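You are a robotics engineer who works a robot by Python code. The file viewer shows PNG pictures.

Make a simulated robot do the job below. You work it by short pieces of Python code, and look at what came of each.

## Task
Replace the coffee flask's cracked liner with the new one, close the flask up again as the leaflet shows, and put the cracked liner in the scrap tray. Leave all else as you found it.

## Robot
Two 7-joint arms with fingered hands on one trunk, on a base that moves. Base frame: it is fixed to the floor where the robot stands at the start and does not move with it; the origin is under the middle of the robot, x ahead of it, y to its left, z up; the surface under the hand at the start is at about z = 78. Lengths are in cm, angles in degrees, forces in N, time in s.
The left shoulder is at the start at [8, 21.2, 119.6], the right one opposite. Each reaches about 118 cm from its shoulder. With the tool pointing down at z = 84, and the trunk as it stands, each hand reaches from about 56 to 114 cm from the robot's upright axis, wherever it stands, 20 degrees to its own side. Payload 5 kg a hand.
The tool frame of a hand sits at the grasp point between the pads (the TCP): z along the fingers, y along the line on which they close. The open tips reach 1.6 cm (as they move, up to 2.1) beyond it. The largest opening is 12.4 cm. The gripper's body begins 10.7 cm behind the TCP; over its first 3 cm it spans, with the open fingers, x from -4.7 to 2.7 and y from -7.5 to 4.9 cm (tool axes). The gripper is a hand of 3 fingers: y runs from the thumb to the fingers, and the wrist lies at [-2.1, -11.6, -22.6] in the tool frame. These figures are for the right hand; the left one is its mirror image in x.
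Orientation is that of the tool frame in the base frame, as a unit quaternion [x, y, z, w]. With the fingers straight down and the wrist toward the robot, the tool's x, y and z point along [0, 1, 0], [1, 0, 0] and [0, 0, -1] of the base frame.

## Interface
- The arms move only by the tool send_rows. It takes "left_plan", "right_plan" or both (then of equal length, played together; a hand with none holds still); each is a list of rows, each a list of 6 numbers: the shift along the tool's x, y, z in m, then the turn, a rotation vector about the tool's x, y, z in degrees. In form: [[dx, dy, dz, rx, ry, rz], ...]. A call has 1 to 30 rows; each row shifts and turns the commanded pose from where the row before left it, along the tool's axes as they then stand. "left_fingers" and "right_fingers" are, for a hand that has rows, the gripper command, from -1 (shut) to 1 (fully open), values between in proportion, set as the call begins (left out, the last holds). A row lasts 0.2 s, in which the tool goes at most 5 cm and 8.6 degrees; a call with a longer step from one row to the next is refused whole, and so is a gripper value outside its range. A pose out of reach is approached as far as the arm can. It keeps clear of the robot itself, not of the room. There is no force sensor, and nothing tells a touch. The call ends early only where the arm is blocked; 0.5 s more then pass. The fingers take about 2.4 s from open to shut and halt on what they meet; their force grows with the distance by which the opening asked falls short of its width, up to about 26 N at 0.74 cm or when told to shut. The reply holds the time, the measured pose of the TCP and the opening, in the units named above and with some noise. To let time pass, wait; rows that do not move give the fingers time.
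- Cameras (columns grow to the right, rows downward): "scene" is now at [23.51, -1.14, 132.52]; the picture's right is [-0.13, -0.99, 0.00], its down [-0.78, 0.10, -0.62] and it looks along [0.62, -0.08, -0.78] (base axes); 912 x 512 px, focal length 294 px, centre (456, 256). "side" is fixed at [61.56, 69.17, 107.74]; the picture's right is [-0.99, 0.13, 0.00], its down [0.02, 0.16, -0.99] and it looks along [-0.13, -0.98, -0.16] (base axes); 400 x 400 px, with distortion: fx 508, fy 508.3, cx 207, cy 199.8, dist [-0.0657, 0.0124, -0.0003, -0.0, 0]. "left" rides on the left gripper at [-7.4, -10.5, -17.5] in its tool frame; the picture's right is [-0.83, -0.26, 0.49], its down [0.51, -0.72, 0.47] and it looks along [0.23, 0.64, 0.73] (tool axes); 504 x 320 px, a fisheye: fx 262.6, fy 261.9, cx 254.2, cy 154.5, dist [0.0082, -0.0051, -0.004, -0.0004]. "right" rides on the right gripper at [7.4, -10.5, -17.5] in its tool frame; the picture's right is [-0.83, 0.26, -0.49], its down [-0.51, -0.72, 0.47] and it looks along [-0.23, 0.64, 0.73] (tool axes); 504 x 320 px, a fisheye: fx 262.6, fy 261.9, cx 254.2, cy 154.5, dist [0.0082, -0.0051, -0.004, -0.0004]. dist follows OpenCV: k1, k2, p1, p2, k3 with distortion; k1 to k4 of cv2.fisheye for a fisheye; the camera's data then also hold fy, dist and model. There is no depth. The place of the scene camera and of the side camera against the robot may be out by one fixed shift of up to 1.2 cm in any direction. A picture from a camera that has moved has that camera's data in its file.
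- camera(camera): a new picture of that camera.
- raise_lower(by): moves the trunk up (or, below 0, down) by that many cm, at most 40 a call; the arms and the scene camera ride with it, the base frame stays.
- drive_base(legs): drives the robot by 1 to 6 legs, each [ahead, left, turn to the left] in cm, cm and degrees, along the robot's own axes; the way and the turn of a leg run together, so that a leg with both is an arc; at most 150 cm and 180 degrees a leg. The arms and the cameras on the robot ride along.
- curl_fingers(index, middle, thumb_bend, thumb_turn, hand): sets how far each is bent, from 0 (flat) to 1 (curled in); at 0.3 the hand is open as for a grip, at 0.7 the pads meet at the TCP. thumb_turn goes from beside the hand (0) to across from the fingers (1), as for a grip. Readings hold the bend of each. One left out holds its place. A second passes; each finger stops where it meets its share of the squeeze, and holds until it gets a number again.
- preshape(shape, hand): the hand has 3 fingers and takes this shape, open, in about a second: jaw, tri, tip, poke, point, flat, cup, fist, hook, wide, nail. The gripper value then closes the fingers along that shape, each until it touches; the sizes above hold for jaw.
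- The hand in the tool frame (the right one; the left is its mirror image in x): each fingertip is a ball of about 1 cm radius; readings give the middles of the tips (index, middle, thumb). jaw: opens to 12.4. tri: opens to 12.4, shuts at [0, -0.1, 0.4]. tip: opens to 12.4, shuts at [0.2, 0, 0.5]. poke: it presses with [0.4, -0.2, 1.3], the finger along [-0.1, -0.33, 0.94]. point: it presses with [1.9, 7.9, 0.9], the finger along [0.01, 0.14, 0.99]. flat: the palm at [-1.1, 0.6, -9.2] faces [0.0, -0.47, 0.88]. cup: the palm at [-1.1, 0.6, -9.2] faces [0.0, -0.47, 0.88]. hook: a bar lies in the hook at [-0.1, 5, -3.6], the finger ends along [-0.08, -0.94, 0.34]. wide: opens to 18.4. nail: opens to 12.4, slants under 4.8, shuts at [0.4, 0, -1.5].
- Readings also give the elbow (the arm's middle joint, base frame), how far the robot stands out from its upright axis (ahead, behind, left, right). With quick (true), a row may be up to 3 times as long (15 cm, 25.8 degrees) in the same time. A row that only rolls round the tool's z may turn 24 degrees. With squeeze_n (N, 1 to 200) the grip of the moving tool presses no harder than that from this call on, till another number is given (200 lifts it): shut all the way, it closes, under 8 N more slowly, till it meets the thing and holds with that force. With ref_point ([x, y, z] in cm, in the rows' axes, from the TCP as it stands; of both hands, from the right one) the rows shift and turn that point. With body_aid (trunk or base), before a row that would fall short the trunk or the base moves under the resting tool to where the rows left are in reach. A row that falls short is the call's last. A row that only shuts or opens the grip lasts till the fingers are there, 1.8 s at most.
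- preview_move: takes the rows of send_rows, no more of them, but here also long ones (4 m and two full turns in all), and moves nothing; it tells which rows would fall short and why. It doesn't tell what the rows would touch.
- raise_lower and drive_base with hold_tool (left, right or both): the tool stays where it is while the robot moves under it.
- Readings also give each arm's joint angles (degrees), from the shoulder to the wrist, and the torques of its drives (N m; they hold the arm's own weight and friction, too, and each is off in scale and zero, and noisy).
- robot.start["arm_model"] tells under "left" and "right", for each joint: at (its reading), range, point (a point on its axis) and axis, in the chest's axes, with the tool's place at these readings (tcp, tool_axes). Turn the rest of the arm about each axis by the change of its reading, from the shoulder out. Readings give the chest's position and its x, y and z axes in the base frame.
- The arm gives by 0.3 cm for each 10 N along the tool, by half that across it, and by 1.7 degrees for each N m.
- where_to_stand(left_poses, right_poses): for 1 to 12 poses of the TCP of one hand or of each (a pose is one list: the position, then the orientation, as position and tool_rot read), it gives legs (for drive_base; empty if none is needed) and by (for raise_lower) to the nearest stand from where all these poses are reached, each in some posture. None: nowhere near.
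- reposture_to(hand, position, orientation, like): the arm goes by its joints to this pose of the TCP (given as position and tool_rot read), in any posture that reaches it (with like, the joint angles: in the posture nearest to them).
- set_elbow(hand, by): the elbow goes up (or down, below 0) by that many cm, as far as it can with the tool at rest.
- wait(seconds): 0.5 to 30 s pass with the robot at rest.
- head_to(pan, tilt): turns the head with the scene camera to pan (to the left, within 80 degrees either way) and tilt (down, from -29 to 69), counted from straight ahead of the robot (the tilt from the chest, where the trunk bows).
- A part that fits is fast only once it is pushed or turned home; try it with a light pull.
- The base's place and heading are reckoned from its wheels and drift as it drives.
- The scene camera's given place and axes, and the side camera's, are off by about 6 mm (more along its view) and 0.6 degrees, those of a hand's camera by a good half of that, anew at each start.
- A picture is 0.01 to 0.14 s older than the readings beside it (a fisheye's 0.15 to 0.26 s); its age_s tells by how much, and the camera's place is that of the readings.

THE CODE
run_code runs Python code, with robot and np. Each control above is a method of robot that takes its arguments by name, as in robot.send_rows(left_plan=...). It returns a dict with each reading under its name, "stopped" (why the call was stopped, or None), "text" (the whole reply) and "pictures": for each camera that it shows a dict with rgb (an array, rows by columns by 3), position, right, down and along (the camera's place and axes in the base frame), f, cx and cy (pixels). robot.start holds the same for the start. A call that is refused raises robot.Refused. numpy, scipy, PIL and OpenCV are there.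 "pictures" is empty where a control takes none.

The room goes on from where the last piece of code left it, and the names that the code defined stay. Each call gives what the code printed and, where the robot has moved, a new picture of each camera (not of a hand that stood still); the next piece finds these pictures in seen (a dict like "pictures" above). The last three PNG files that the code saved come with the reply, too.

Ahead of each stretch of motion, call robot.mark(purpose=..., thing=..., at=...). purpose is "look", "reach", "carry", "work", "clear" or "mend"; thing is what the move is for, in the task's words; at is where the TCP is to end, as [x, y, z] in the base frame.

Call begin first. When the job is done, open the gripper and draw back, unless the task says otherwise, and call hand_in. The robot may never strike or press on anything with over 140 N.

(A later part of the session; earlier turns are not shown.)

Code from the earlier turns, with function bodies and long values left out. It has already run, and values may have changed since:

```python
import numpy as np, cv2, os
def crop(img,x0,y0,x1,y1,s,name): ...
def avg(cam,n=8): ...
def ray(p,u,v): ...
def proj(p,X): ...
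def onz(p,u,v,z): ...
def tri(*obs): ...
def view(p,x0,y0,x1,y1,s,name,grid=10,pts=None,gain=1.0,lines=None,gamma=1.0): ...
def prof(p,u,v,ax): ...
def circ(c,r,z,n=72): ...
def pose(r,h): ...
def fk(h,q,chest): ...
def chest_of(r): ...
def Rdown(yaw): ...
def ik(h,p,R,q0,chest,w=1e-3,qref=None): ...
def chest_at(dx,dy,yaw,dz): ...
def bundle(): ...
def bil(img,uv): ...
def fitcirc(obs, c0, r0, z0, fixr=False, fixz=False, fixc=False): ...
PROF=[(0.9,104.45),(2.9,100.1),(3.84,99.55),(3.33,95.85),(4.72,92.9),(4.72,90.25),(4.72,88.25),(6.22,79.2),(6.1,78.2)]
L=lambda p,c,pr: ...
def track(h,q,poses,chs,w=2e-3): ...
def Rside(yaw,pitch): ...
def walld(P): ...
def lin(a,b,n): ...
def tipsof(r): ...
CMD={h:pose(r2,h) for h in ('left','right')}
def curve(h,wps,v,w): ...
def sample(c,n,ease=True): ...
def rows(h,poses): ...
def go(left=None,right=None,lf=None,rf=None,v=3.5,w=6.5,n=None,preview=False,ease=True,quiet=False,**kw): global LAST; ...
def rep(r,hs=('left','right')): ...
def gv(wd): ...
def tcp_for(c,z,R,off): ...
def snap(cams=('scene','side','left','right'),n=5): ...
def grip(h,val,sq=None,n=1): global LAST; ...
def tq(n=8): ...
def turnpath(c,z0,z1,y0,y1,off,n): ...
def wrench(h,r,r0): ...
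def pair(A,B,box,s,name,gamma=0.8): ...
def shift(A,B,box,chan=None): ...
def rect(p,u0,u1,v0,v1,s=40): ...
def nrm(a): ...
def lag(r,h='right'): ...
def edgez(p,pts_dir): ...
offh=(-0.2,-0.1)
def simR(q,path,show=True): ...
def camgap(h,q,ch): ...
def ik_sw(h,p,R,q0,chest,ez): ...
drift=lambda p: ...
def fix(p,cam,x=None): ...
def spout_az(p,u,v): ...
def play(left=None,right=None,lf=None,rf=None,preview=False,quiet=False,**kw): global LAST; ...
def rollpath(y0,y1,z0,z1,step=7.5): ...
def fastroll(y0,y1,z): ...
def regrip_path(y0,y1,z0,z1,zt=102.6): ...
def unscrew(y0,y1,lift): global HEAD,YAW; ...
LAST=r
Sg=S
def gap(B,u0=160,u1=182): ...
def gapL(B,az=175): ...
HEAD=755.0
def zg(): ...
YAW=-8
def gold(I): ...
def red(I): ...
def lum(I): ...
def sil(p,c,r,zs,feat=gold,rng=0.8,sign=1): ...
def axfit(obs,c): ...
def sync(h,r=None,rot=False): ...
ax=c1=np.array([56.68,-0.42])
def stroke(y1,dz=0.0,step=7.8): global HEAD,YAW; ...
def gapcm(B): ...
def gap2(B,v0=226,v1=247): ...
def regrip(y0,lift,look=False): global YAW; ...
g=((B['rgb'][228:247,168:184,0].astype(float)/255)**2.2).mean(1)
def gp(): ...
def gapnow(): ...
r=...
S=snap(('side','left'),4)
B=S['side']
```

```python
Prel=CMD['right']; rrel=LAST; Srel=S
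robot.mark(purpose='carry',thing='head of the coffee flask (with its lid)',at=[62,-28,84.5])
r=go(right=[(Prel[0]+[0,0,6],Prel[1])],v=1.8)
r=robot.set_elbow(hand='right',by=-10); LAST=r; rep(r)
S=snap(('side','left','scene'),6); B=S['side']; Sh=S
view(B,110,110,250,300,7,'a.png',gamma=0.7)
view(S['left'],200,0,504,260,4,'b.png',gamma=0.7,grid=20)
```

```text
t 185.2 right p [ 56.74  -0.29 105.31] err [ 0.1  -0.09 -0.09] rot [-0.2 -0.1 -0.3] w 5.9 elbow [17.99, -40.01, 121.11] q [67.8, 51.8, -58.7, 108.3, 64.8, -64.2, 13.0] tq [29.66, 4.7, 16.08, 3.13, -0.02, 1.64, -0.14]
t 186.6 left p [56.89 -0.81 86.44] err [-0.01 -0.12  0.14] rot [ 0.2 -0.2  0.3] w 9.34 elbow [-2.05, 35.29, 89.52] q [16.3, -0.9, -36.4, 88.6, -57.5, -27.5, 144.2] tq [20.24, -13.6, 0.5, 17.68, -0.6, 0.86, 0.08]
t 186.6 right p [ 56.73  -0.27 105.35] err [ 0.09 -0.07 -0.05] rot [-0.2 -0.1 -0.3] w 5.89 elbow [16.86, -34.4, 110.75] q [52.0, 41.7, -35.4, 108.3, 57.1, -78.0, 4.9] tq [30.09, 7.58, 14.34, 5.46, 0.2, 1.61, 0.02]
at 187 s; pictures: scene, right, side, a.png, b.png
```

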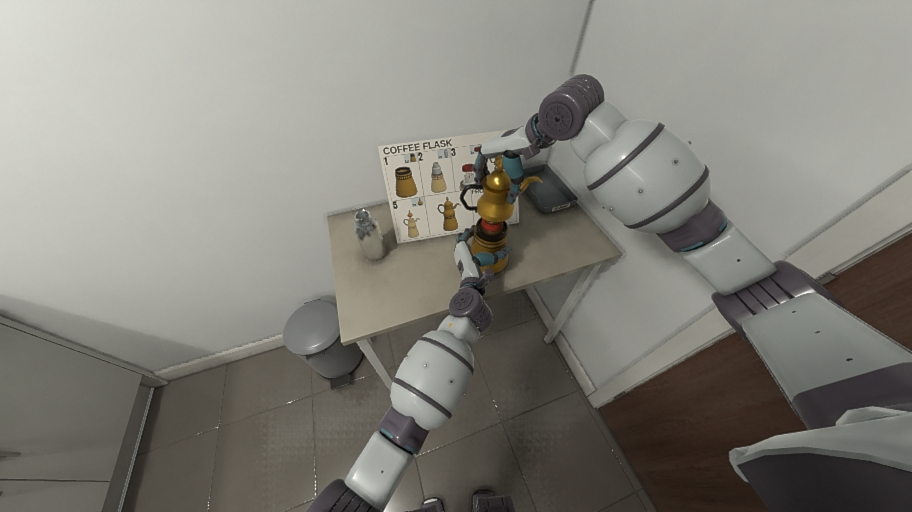

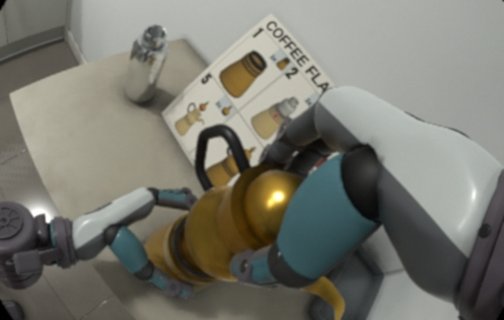

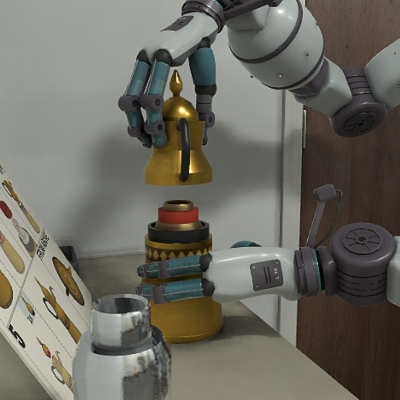

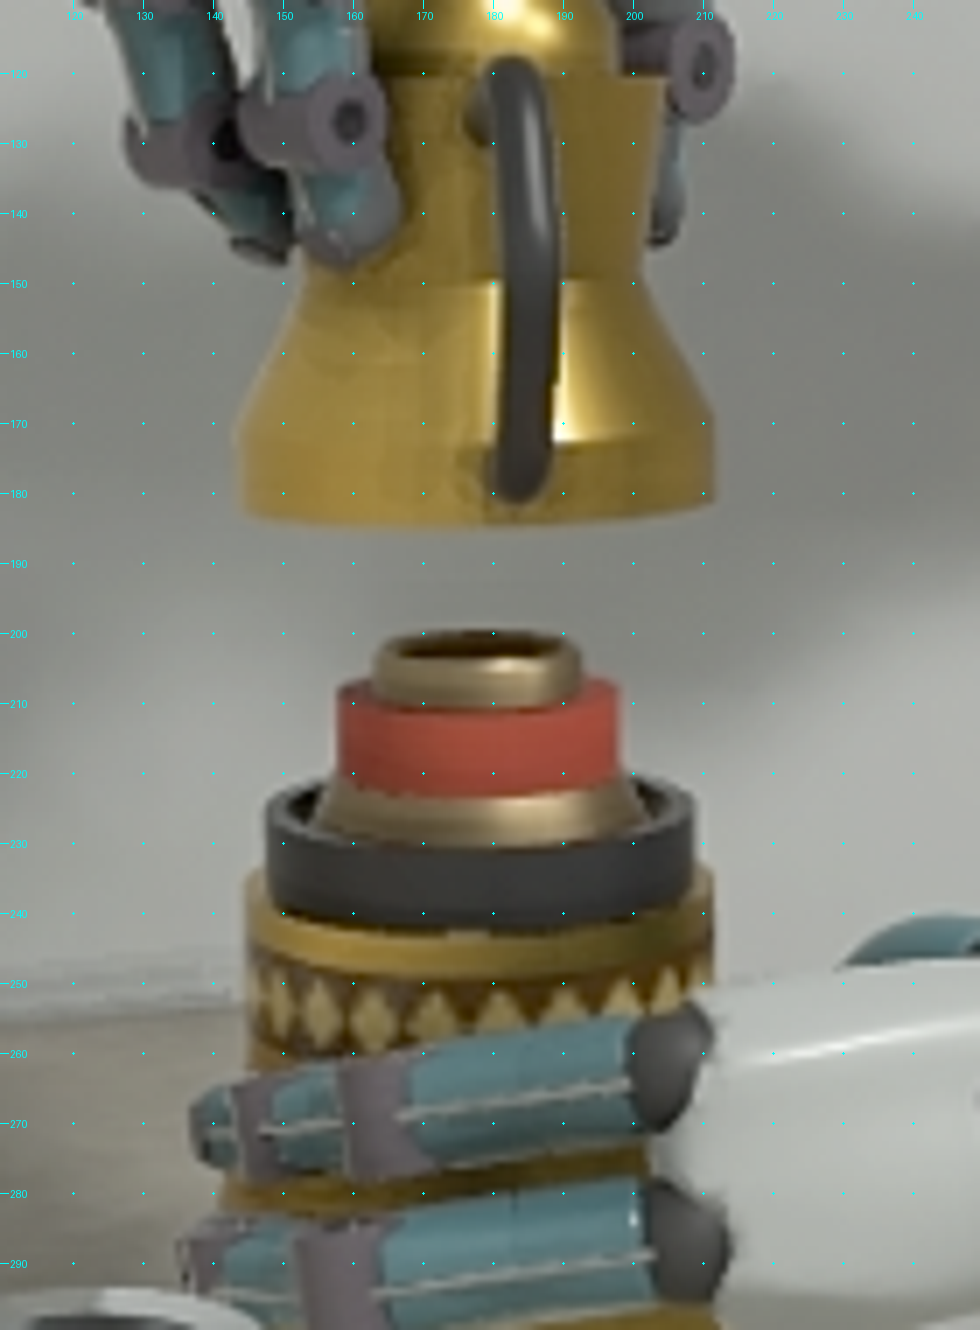

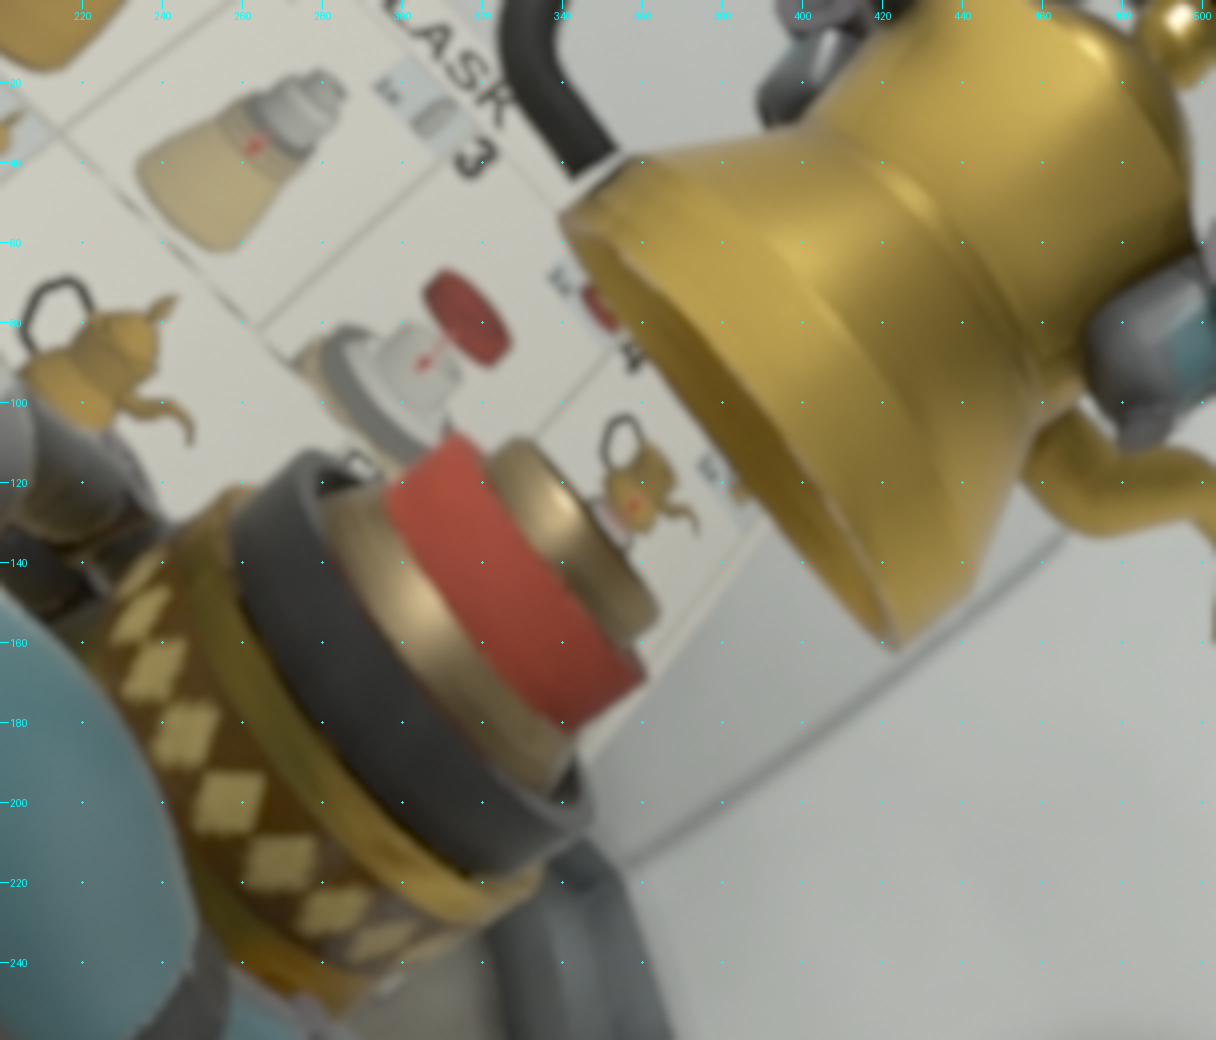

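```python
sdp,lfp=Sh['side'],Sh['left']
print('head bottom',fitcirc([(sdp,[(144.3,181),(150,183.2),(160,184.3),(176,184.8),(195,184),(207,182.3),(211.6,180)]),(lfp,[(339.5,53.5),(360,70),(385,100),(408,132),(423.5,162.5),(396,131),(370,98)])],ax,4.72,99.2))
print('spigot top',fitcirc([(sdp,[(147.6,225.5),(152,228),(165,230),(178,230.5),(195,229.3),(205,227),(208.7,224),(204,221),(152,222)]),(lfp,[(277,112),(275,125),(295,160),(320,192),(340,206),(348,203)])],ax,4.25,93.2))
print('ring top',fitcirc([(sdp,[(157.6,208.3),(165,210.4),(178,211.3),(192,210),(198,207.7)]),(lfp,[(313.5,107.5),(325,130),(343,153),(361,169)])],ax,2.8,95.6))
print('ring bot',fitcirc([(sdp,[(158,220),(165,222.5),(178,223.3),(192,222),(198.2,219.5)]),(lfp,[(295.8,121),(303,140),(322,166),(341,182.5)])],ax,2.8,94))
print('neck top',fitcirc([(sdp,[(164,202),(178,199.6),(191.5,202),(178,204.5)]),(lfp,[(331,109),(364,151)])],ax,2.0,96.4))
print('ring axis',axfit([(sdp,2.8,[94.5,94.8,95.1],dict(feat=red)),(lfp,2.8,[94.4,94.7,95.0],dict(feat=red))],ax))
print('head axis',axfit([(sdp,4.72,[99.6,99.9,100.1],{}),(lfp,4.72,[99.5,99.8,100.1],{})],ax))
chN=chest_of(LAST)
HP=np.array([62.0,-27.5]); YP=8
wp=[(tcp_for([59.5,-13],105,Rdown(25),offh),Rdown(25)),(tcp_for([61.7,-25],98,Rdown(11),offh),Rdown(11)),(tcp_for(HP,89,Rdown(YP),offh),Rdown(YP)),(tcp_for(HP,85.3,Rdown(YP),offh),Rdown(YP))]
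PS=go(right=wp,preview=True)
q=simR(LAST['right_joint angles'],PS['right'])
```

```text
head bottom (array([56.49, -0.51]), 4.6, 99.01, array([0.1, 0.4, 0.5, 0.5, 0.6, 0.6, 0.9, 0.5, 0.3, 1.7, 1.6, 0.3, 1.8,
       1.7]))
spigot top (array([56.53, -0.26]), 4.22, 92.99, array([0.3, 0.2, 0.1, 0.1, 0. , 0.2, 0.5, 0.2, 0.7, 0.1, 0.2, 0.4, 0.7,
       0.7, 0.3]))
ring top (array([56.52, -0.28]), 2.78, 95.23, array([0.2, 0.6, 0.5, 0.6, 0.1, 0.1, 0.4, 0.1, 0.3]))
ring bot (array([56.54, -0.2 ]), 2.75, 93.7, array([0.3, 0.3, 0.2, 0.2, 0.7, 0.3, 0.3, 0.1, 0.3]))
neck top (array([56.54, -0.14]), 1.93, 96.17, array([0. , 0.3, 0. , 0.6, 0.4, 0. ]))
  n [ 1.   -0.08] off -0.16 dr -0.05
  n [0.27 0.96] off 0.16 dr -0.08
ring axis [56.53125952 -0.21820585]
  n [ 1.   -0.08] off -0.18 dr -0.13
  n [0.27 0.96] off -0.15 dr -0.11
head axis [56.49609907 -0.52030306]
14 every row is in reach
right fingertips at the last pose, as now bent (base frame): [[65.6, -25.9, 84.9], [65.8, -28.4, 84.9], [57.6, -27.9, 85.0]]
37 [ 52.  43. -35. 108.  58. -78.   5.] 0.0 [ 16.4 -35.  111.3] [16.7 34.5]
34 [ 51.  44. -33. 107.  58. -77.   5.] 0.0 [ 15.5 -36.  111.7] [15.9 32.3]
31 [ 50.  46. -32. 106.  58. -76.   6.] 0.0 [ 14.5 -37.2 112.2] [14.9 29.6]
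28 [ 49.  48. -31. 105.  58. -75.   6.] 0.0 [ 13.5 -38.2 112.7] [14.1 27. ]
24 [ 49.  49. -29. 103.  57. -74.   7.] 0.0 [ 12.7 -39.1 113.1] [13.4 24.5]
21 [ 47.  50. -28. 101.  57. -73.   8.] 0.0 [ 11.6 -40.  113.4] [12.8 21.9]
17 [ 46.  52. -27.  99.  56. -71.   8.] 0.0 [ 10.6 -40.6 113.4] [12.4 19.3]
14 [ 44.  52. -27.  97.  54. -69.   9.] 0.0 [  9.6 -40.9 113.1] [12.2 17.1]
11 [ 43.  52. -26.  95.  53. -66.  10.] 0.0 [  8.9 -41.  112.7] [12.3 15.6]
10 [ 41.  52. -26.  93.  52. -64.  10.] 0.0 [  8.4 -40.9 112. ] [12.6 14.6]
8 [ 39.  51. -27.  90.  51. -61.   9.] 0.0 [  7.8 -40.5 111. ] [13.1 13.8]
8 [ 38.  50. -27.  88.  50. -58.   9.] 0.0 [  7.5 -39.8 109.9] [13.8 13.5]
8 [ 37.  49. -28.  86.  49. -56.   8.] 0.0 [  7.4 -39.3 109.1] [14.4 13.5]
8 [ 37.  49. -28.  85.  49. -55.   7.] 0.0 [  7.3 -39.  108.7] [14.7 13.5]
at 187 s; pictures: scene, side
```

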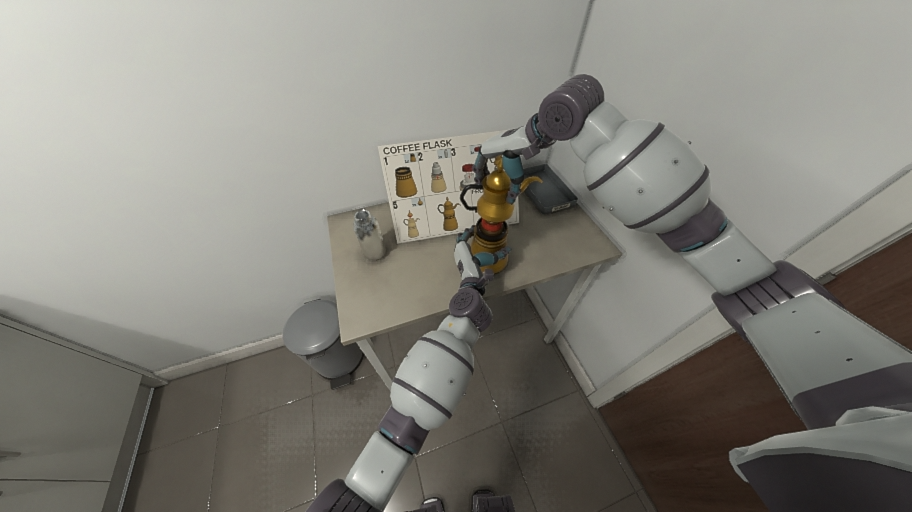

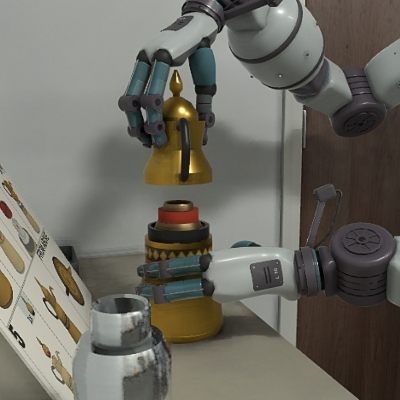

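```python
r=go(right=wp,v=3.2); print(r['stands out'])
e0=np.array(r['right_position'])-CMD['right'][0]
for z in (84.75,84.5,84.3,84.1):
    r=play(right=[(tcp_for(HP,z,Rdown(YP),offh),Rdown(YP))],quiet=True)
    d=-lag(r)-e0[2]; print(z,r['right_position'],round(d,2))
    if d>0.12: break
S=snap(('scene','left','right'),4)
view(S['scene'],440,160,640,300,7,'a.png',gamma=0.7)
view(S['left'],280,120,504,320,5,'b.png',gamma=0.7,grid=20)
```

```text
t 189.9 right p [ 62.19 -27.34  85.33] err [ 0.12 -0.05  0.03] rot [-0.2 -0.1 -0.1] w 5.87 elbow [7.28, -38.82, 108.44] q [36.3, 48.4, -27.2, 85.3, 48.3, -55.4, 7.5] tq [26.13, 16.98, 14.15, 7.12, 0.16, 1.7, -0.02]
[82.2, 26.0, 28.9, 64.9]
84.75 [62.19, -27.32, 84.92] 0.14
at 191 s; pictures: scene, right, side, a.png, b.png
```

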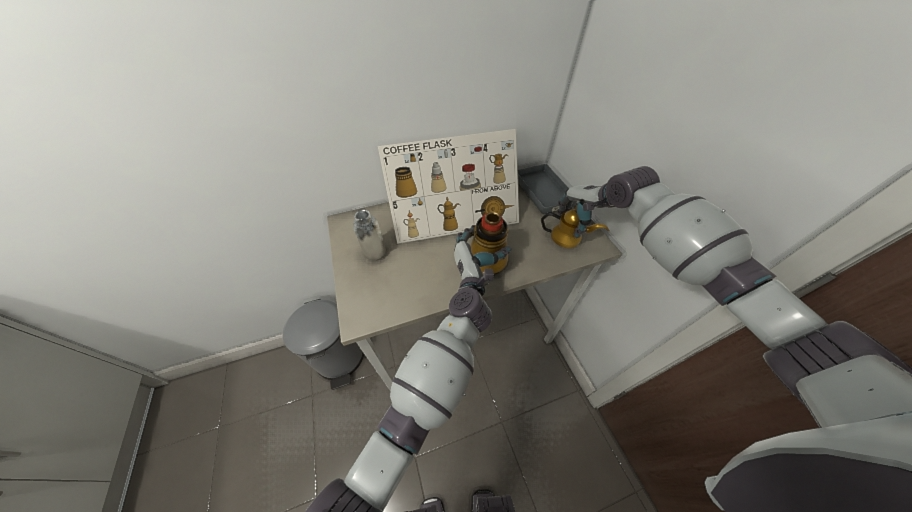

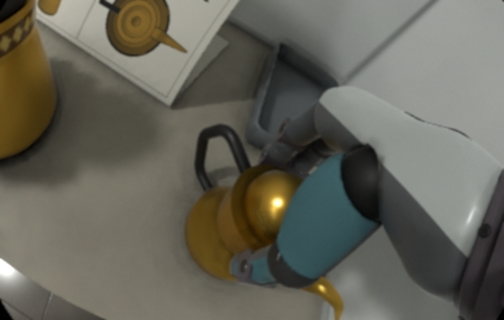

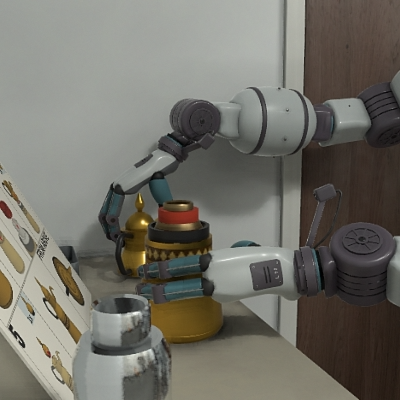

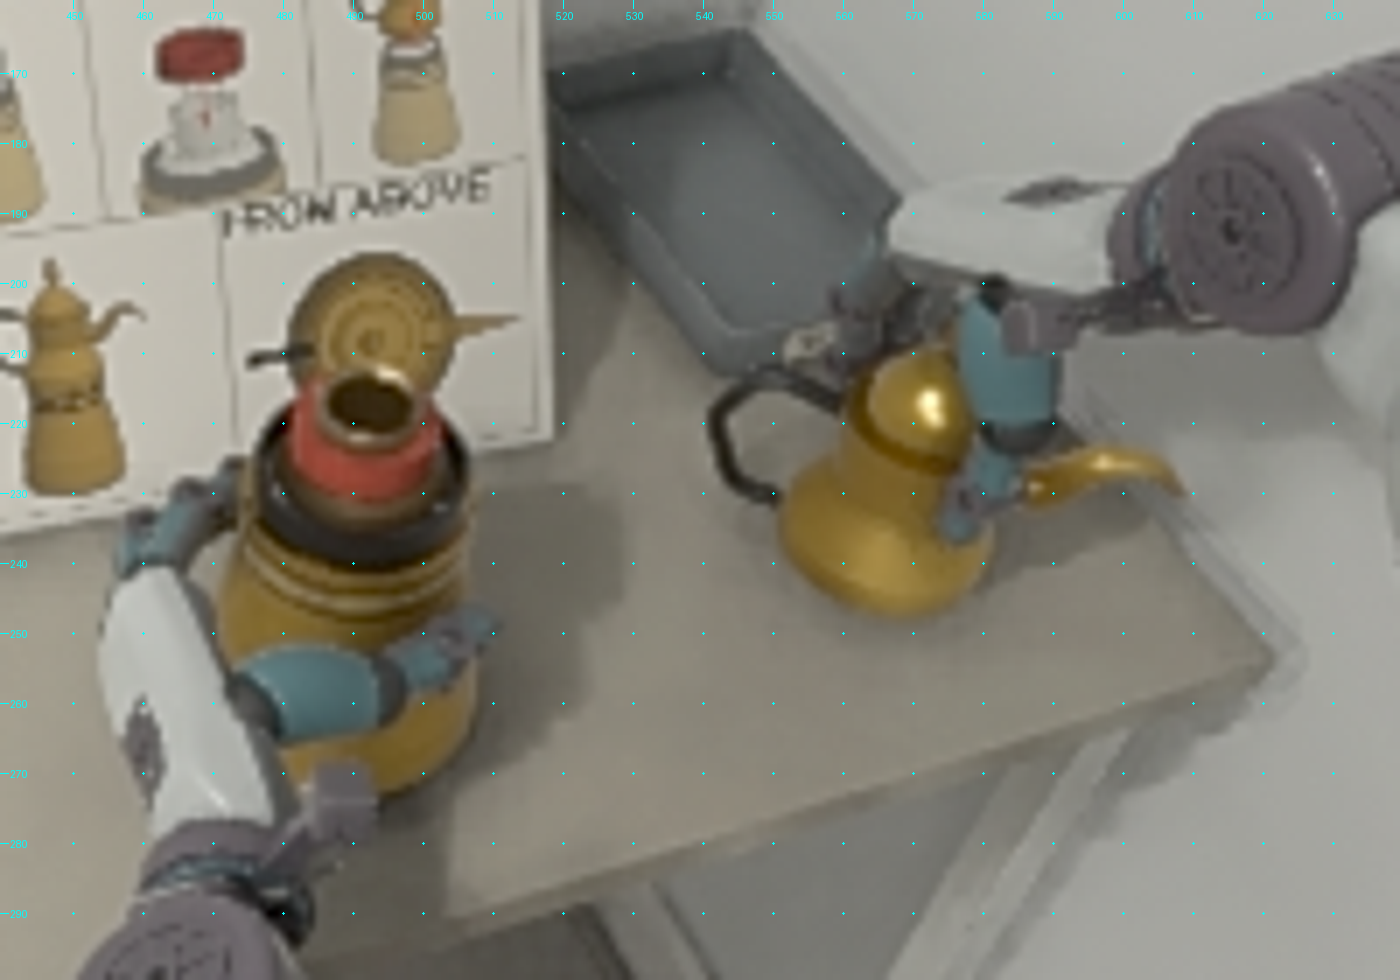

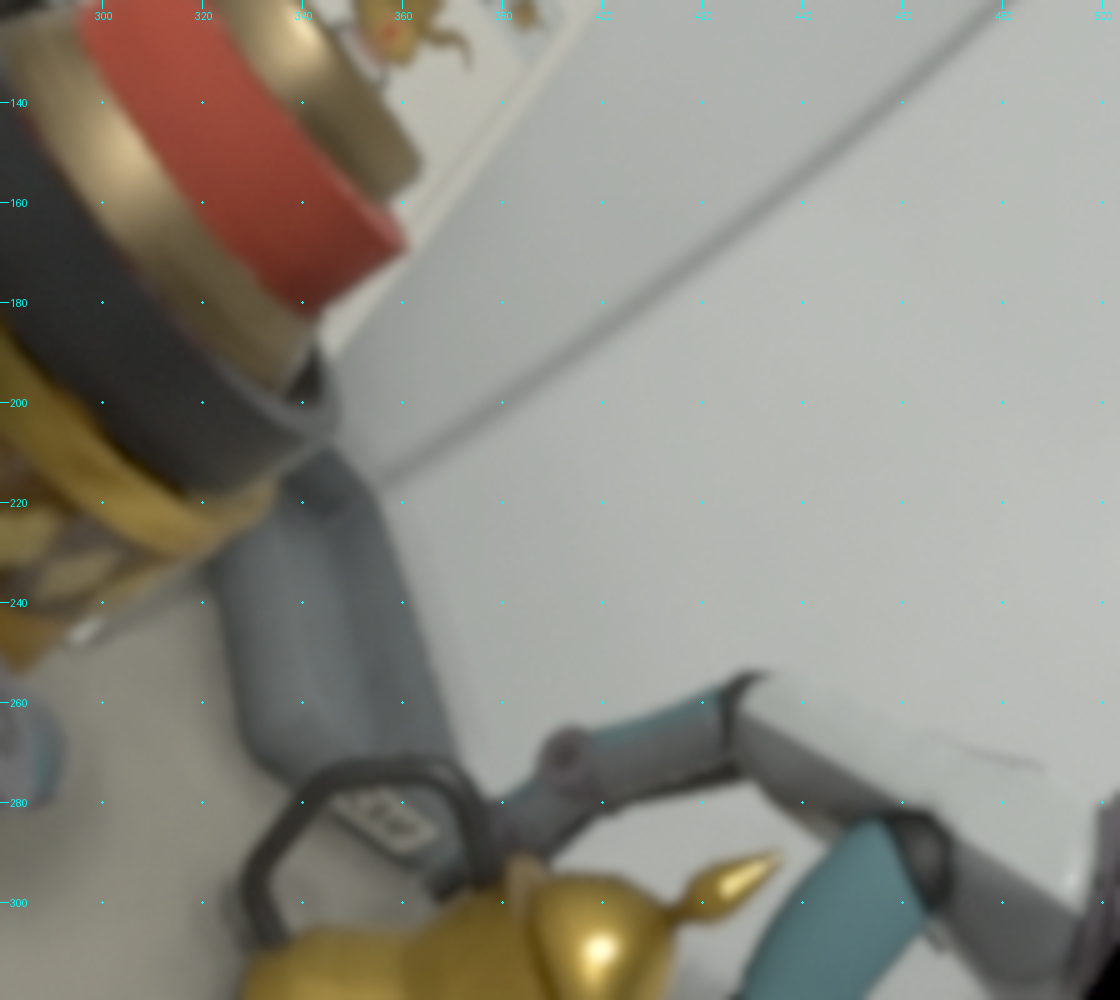

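```python
Hpark=pose(LAST,'right'); HparkCMD=CMD['right']
robot.mark(purpose='clear',thing='head of the coffee flask',at=[62,-27.3,96])
r=grip('right',gv(9.0))
sync('right')
axr=np.array([56.53,-0.22]); YR=12; RR=Rdown(YR); offr=(-0.2,-0.1)
robot.mark(purpose='reach',thing='red sealing ring',at=[56.6,0,95.05])
wp=[(tcp_for(HP,95.5,Rdown(YP),offh),Rdown(YP)),(tcp_for([60,-16],101,Rdown(10),offh),Rdown(10)),(tcp_for([56.8,-2],100.5,RR,offr),RR),(tcp_for(axr,97.8,RR,offr),RR)]
chN=chest_of(LAST); q=simR(LAST['right_joint angles'],sample(curve('right',wp,3.5,6.5),8))
r=go(right=wp)
S=snap(('side','left','right','scene'),4); T=tipsof(r)
view(S['side'],110,130,250,270,7,'a.png',gamma=0.7,pts=proj(S['side'],T),lines=L(S['side'],axr,[(2.78,95.25),(2.78,93.7)]))
view(S['right'],130,130,330,320,5,'b.png',gamma=0.7,pts=proj(S['right'],T[3:]),lines=L(S['right'],axr,[(2.78,95.25),(2.78,93.7),(4.25,93)]))
view(S['scene'],440,160,640,300,7,'c.png',gamma=0.7,lines=L(S['scene'],HP,[(4.7,78.5),(4.7,79.9),(3.84,86.6),(0.9,91.4)]))
```

```text
t 192.0 right p [ 61.99 -27.32  84.76] err [-0.08 -0.03  0.01] rot [-0.2 -0.1 -0.1] w 9.16 elbow [7.13, -38.78, 108.37] q [36.0, 48.2, -27.3, 85.0, 48.1, -54.9, 7.4] tq [24.6, 17.14, 12.74, 6.7, 0.02, 1.43, -0.1]
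[[0.86, 5.44, 0.49], [-1.61, 5.42, 0.52], [0.04, -5.81, 0.51]] [0.41, 0.41, 0.4, 0.99]
8 [ 37.  49. -27.  87.  49. -57.   8.] 0.0 [  7.4 -39.4 109.3] [14.2 13.5]
8 [ 39.  51. -26.  90.  51. -62.   9.] 0.0 [  7.8 -40.5 111. ] [13.1 13.5]
8 [ 42.  52. -25.  94.  52. -66.  11.] 0.0 [  8.5 -41.  112.3] [12.4 14.7]
9 [ 44.  50. -27. 101.  48. -72.  18.] 0.0 [ 10.2 -39.7 111.7] [13.4 21.6]
11 [ 44.  46. -30. 106.  44. -76.  23.] 0.0 [ 11.7 -37.5 110.1] [15.1 28.4]
12 [ 45.  42. -33. 110.  39. -80.  28.] 0.0 [ 13.4 -34.7 108.3] [17.5 35.4]
12 [ 45.  39. -35. 111.  36. -81.  30.] 0.0 [ 14.4 -32.7 107. ] [19.3 39.3]
12 [ 44.  38. -36. 111.  34. -80.  31.] 0.0 [ 14. -32. 106.] [20.1 40.5]
t 195.3 right p [56.55 -0.16 97.73] err [-0.04 -0.16 -0.07] rot [-0.3 -0.4 -0.2] w 9.1 elbow [13.78, -31.8, 105.93] q [44.2, 38.0, -36.4, 111.0, 33.1, -80.1, 31.1] tq [25.62, 7.57, 13.04, 7.87, -0.3, 1.21, -0.14]
at 195 s; pictures: scene, right, side, a.png, b.png, c.png
```

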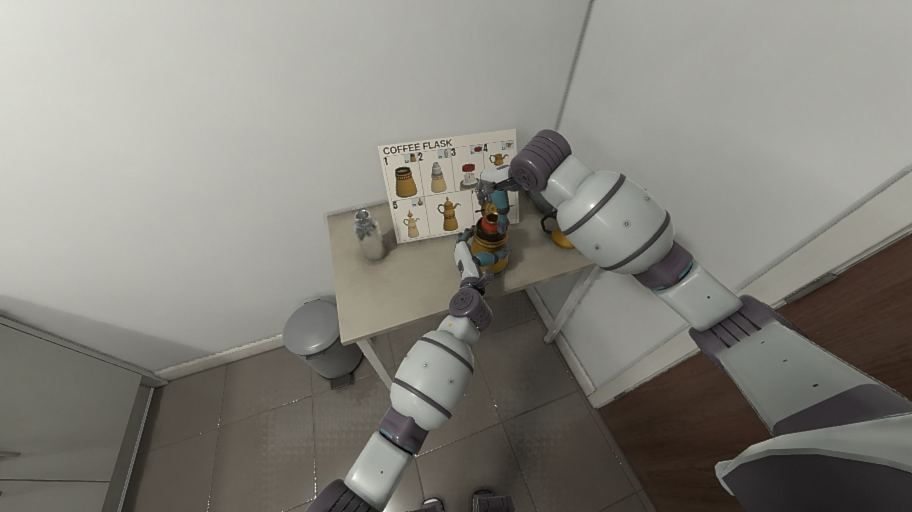

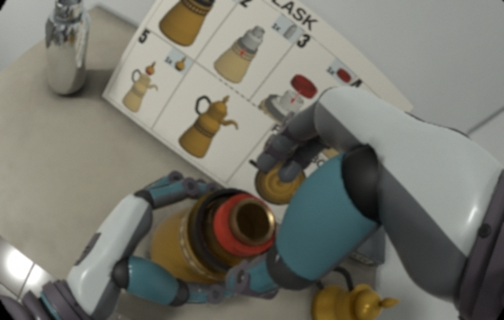

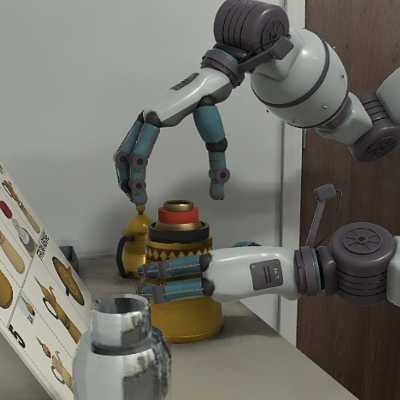

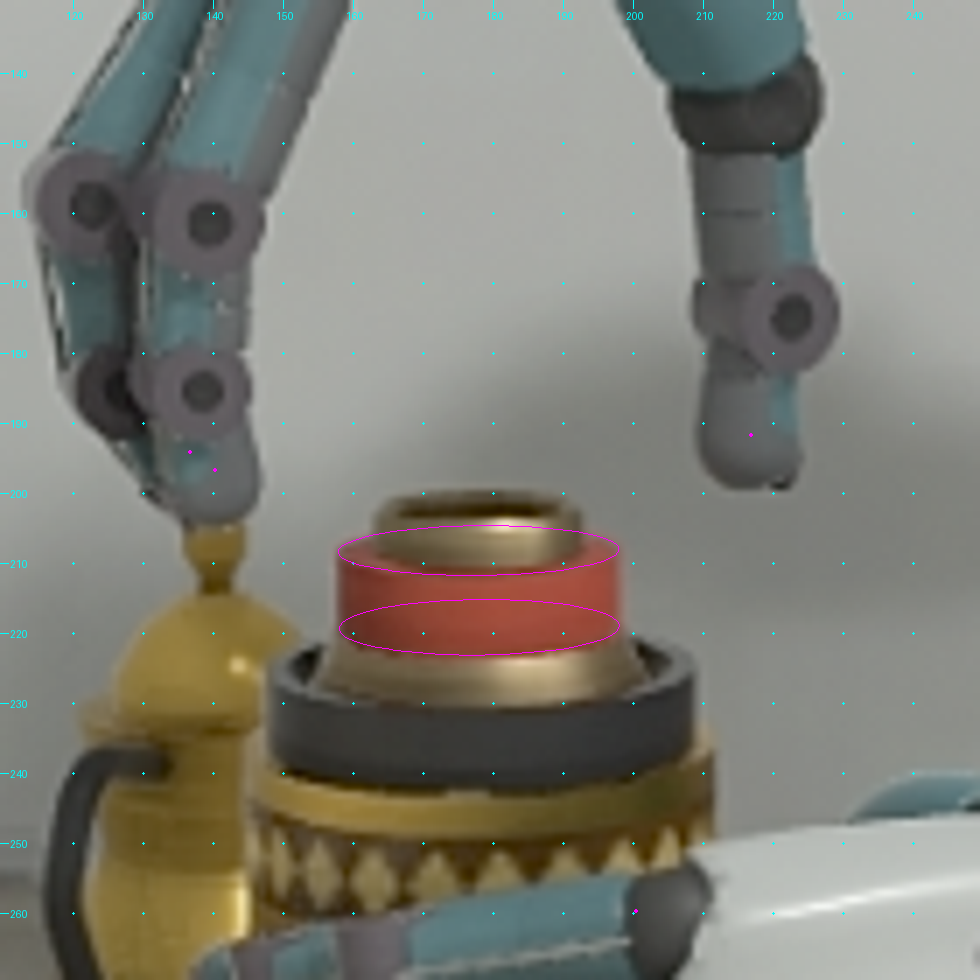

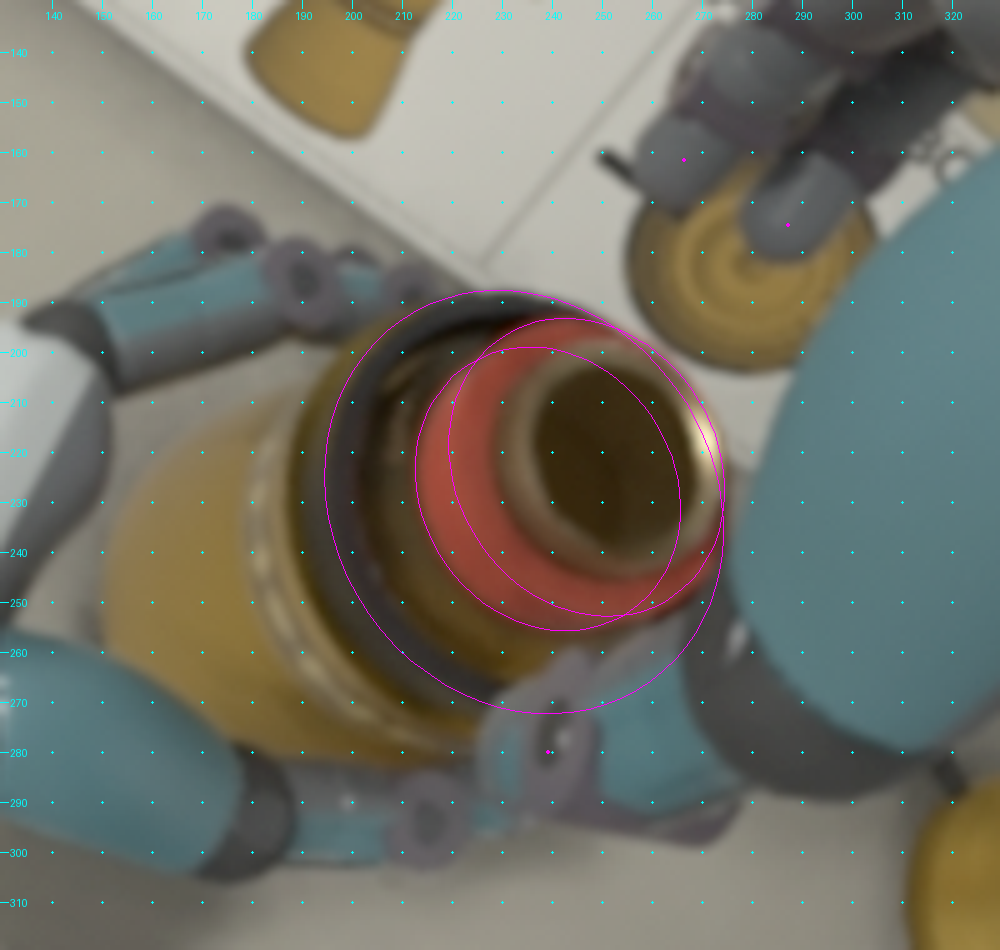

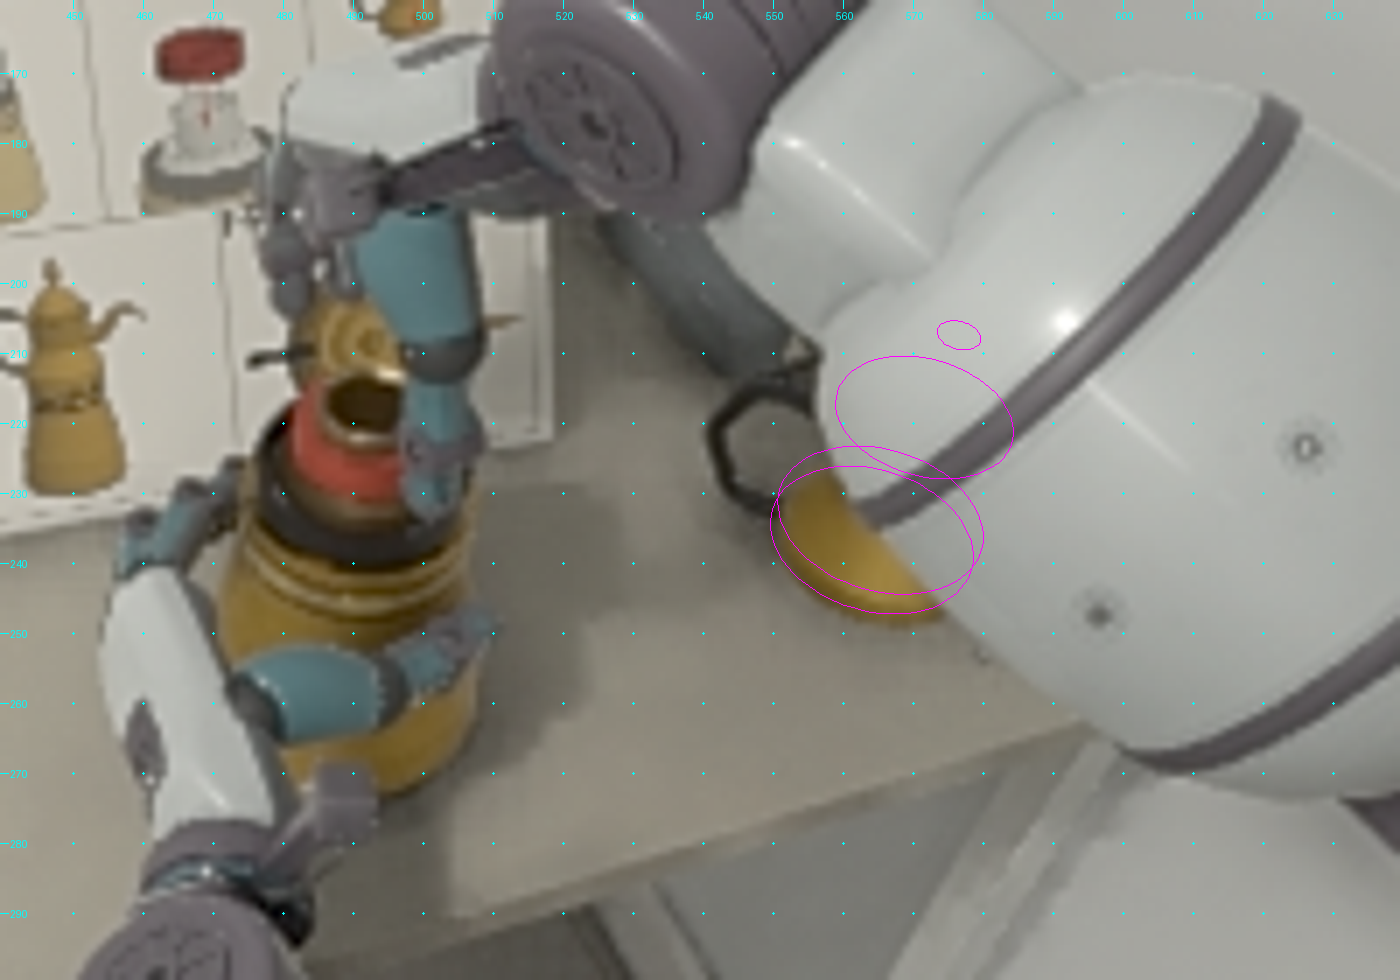

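```python
sync('right',rot=True)
Pring=tcp_for(axr,95.05,RR,offr)
r=go(right=[(Pring,RR)],n=4,rf=gv(7.2))
r=grip('right',-1,sq=18,n=2)
Sr0=snap(('side','left'),3)
robot.mark(purpose='carry',thing='red sealing ring',at=[54,-15,79.8])
r=go(right=[(Pring+[0,0,1.2],RR)],n=3)
S=snap(('side','left','right'),3)
pair(Sr0['side'],S['side'],(125,165,230,270),7,'a.png')
pair(Sr0['left'],S['left'],(230,50,430,250),3.5,'b.png')
```

```text
t 196.5 right p [5.664e+01 4.000e-02 9.503e+01] err [ 0.05  0.04 -0.02] rot [0.2 0.3 0.2] w 7.02 elbow [13.17, -32.06, 105.24] q [42.9, 38.1, -37.5, 109.3, 33.0, -77.0, 30.8] tq [25.7, 7.94, 12.66, 7.39, -0.44, 1.55, -0.19]
t 198.1 right p [5.665e+01 3.000e-02 9.503e+01] err [ 0.06  0.03 -0.02] rot [0.2 0.1 0.2] w 4.78 elbow [13.17, -32.06, 105.24] q [42.9, 38.1, -37.5, 109.3, 32.9, -77.0, 30.8] tq [26.23, 6.71, 13.19, 7.26, -0.43, 1.36, 0.07]
[[0.91, 3.19, 0.51], [-1.63, 3.18, 0.5], [0.03, -3.6, 0.3]] [0.56, 0.56, 0.53, 1.0]
t 199.1 right p [5.655e+01 6.000e-02 9.630e+01] err [-0.04  0.06  0.05] rot [0.2 0.1 0.2] w 4.77 elbow [13.67, -32.19, 105.69] q [43.7, 38.1, -37.2, 109.9, 33.5, -78.3, 30.9] tq [27.28, 7.5, 13.31, 6.31, -0.2, 1.32, -0.02]
at 199 s; pictures: scene, right, side, a.png, b.png
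```

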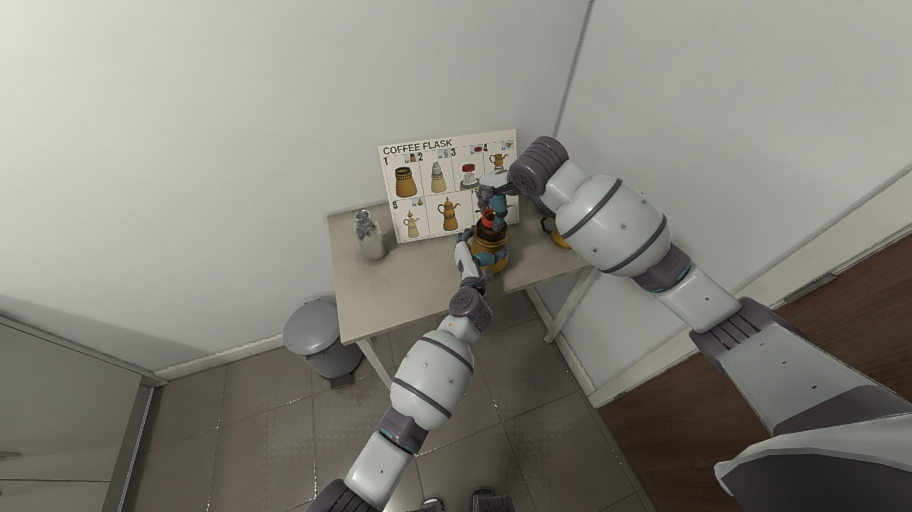

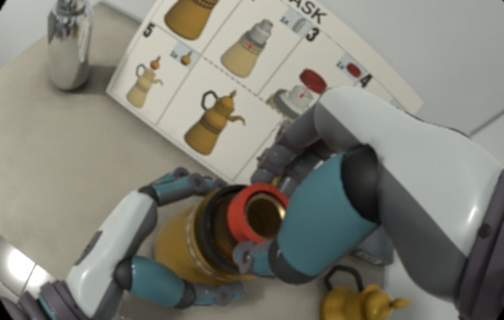

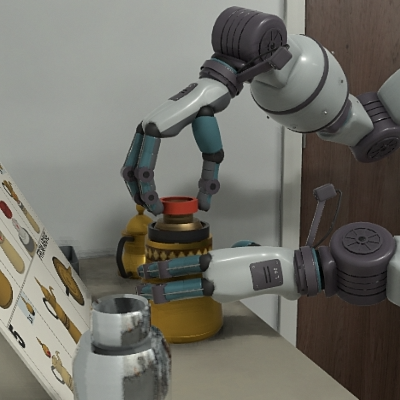

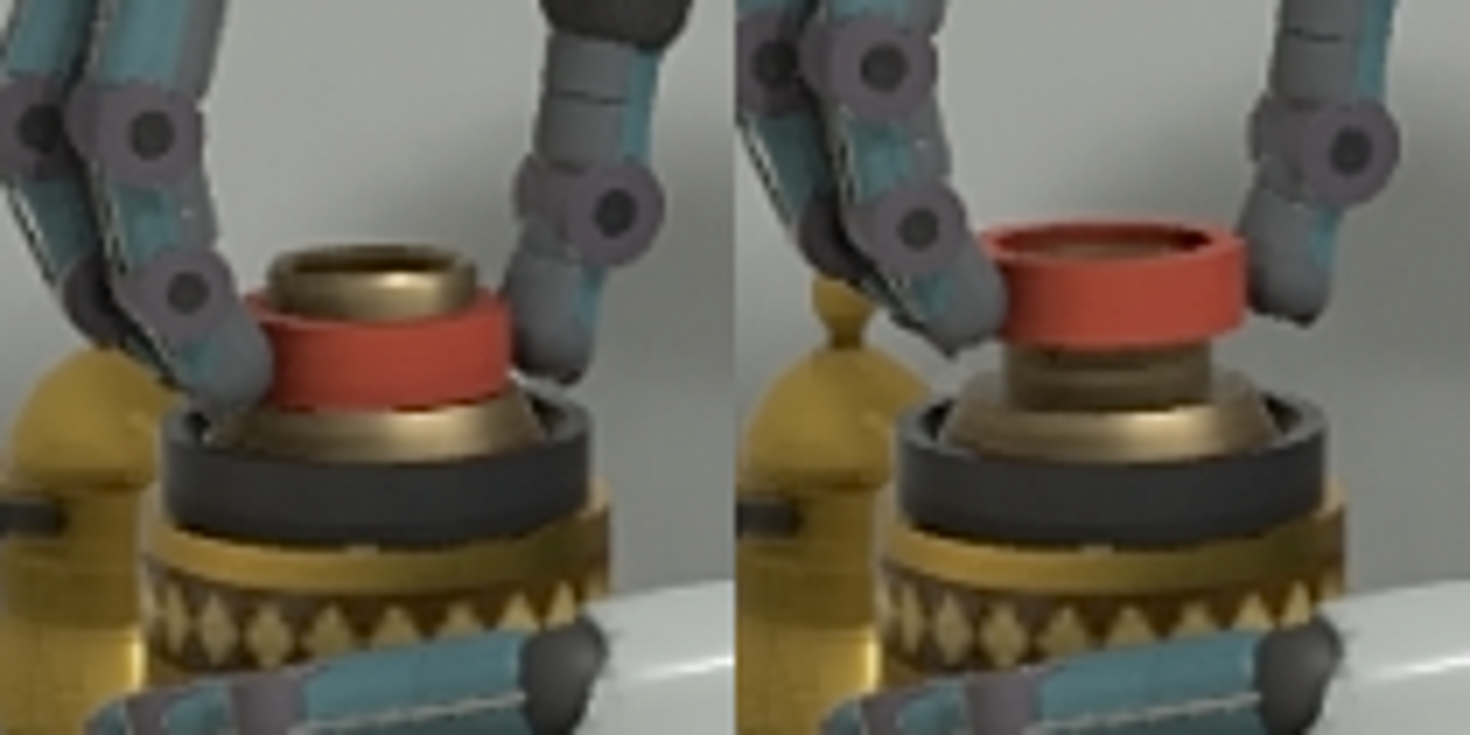

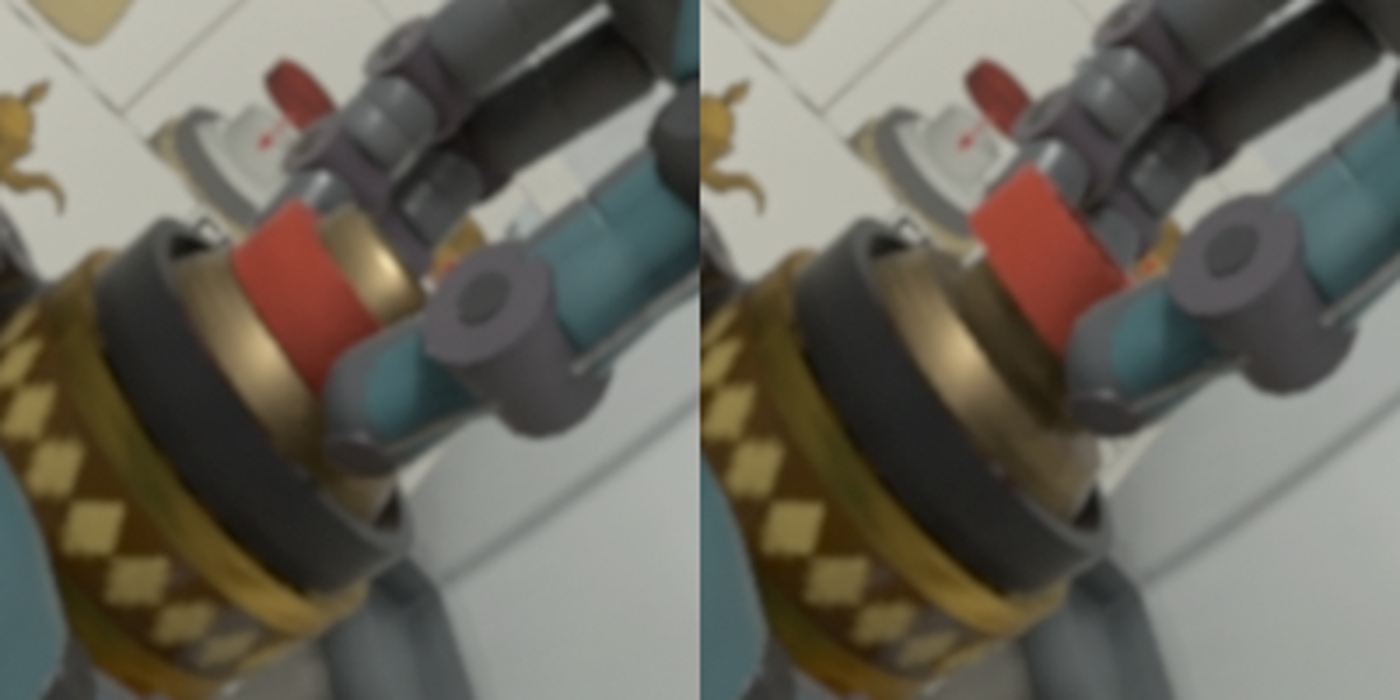

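```python
RP=np.array([53.5,-14.8])
wp=[(Pring+[0,0,3.8],RR),(tcp_for([54.6,-10],98.5,RR,offr),RR),(tcp_for(RP,90,RR,offr),RR),(tcp_for(RP,80.6,RR,offr),RR)]
chN=chest_of(LAST); q=simR(LAST['right_joint angles'],sample(curve('right',wp,3.5,6.5),7))
r=go(right=wp,v=3.0)
e0=np.array(r['right_position'])-CMD['right'][0]
S=snap(('left','right'),3)
for z in (80.1,79.85,79.65,79.5):
    r=play(right=[(tcp_for(RP,z,RR,offr),RR)]*2,quiet=True)
    d=-lag(r)-e0[2]; print(z,r['right_position'],round(d,2),r['right_fingertips'])
    if d>0.14: break
S2_=snap(('left','right','scene'),3)
view(S2_['scene'],470,190,610,300,8,'a.png',gamma=0.7)
pair(S['right'],S2_['right'],(180,140,330,300),5,'b.png')
```

```text
12 [ 45.  38. -37. 111.  35. -81.  31.] 0.0 [ 14.5 -32.2 106.5] [19.8 40.5]
12 [ 44.  42. -35. 112.  37. -79.  30.] 0.0 [ 12.8 -34.3 107.2] [18.1 37.7]
12 [ 39.  49. -30. 113.  42. -74.  27.] 0.0 [  8.6 -38.9 109.4] [14.5 31.2]
12 [ 34.  52. -29. 110.  43. -67.  24.] 0.0 [  5.2 -40.6 109.5] [13.5 27.7]
12 [ 30.  51. -30. 106.  40. -61.  23.] 0.0 [  3.6 -39.9 107.8] [14.5 26.9]
12 [ 28.  49. -32. 103.  38. -57.  22.] 0.0 [  3.1 -38.9 106.3] [15.6 26.9]
12 [ 28.  48. -32. 101.  37. -55.  21.] 0.0 [  2.8 -38.3 105.5] [16.2 26.9]
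t 202.1 right p [ 53.5  -14.21  80.8 ] err [-0.06  0.37  0.2 ] rot [0.5 0.2 0.2] w 4.77 elbow [2.86, -38.06, 105.33] q [27.7, 47.5, -32.0, 100.7, 37.1, -55.1, 20.9] tq [20.73, 14.51, 14.13, 7.49, -0.27, 1.64, -0.04]
80.1 [53.64, -14.19, 80.1] -0.2 [[0.78, 3.08, 0.51], [-1.63, 3.18, 0.5], [0.03, -3.6, 0.3]]
79.85 [53.81, -14.36, 79.85] -0.2 [[0.78, 3.08, 0.51], [-1.63, 3.18, 0.5], [0.03, -3.6, 0.3]]
79.65 [53.68, -14.3, 79.79] -0.06 [[0.78, 3.08, 0.51], [-1.63, 3.18, 0.5], [0.03, -3.6, 0.3]]
79.5 [53.67, -14.34, 79.64] -0.06 [[0.78, 3.08, 0.51], [-1.63, 3.18, 0.5], [0.03, -3.6, 0.3]]
at 205 s; pictures: scene, right, side, a.png, b.png
```

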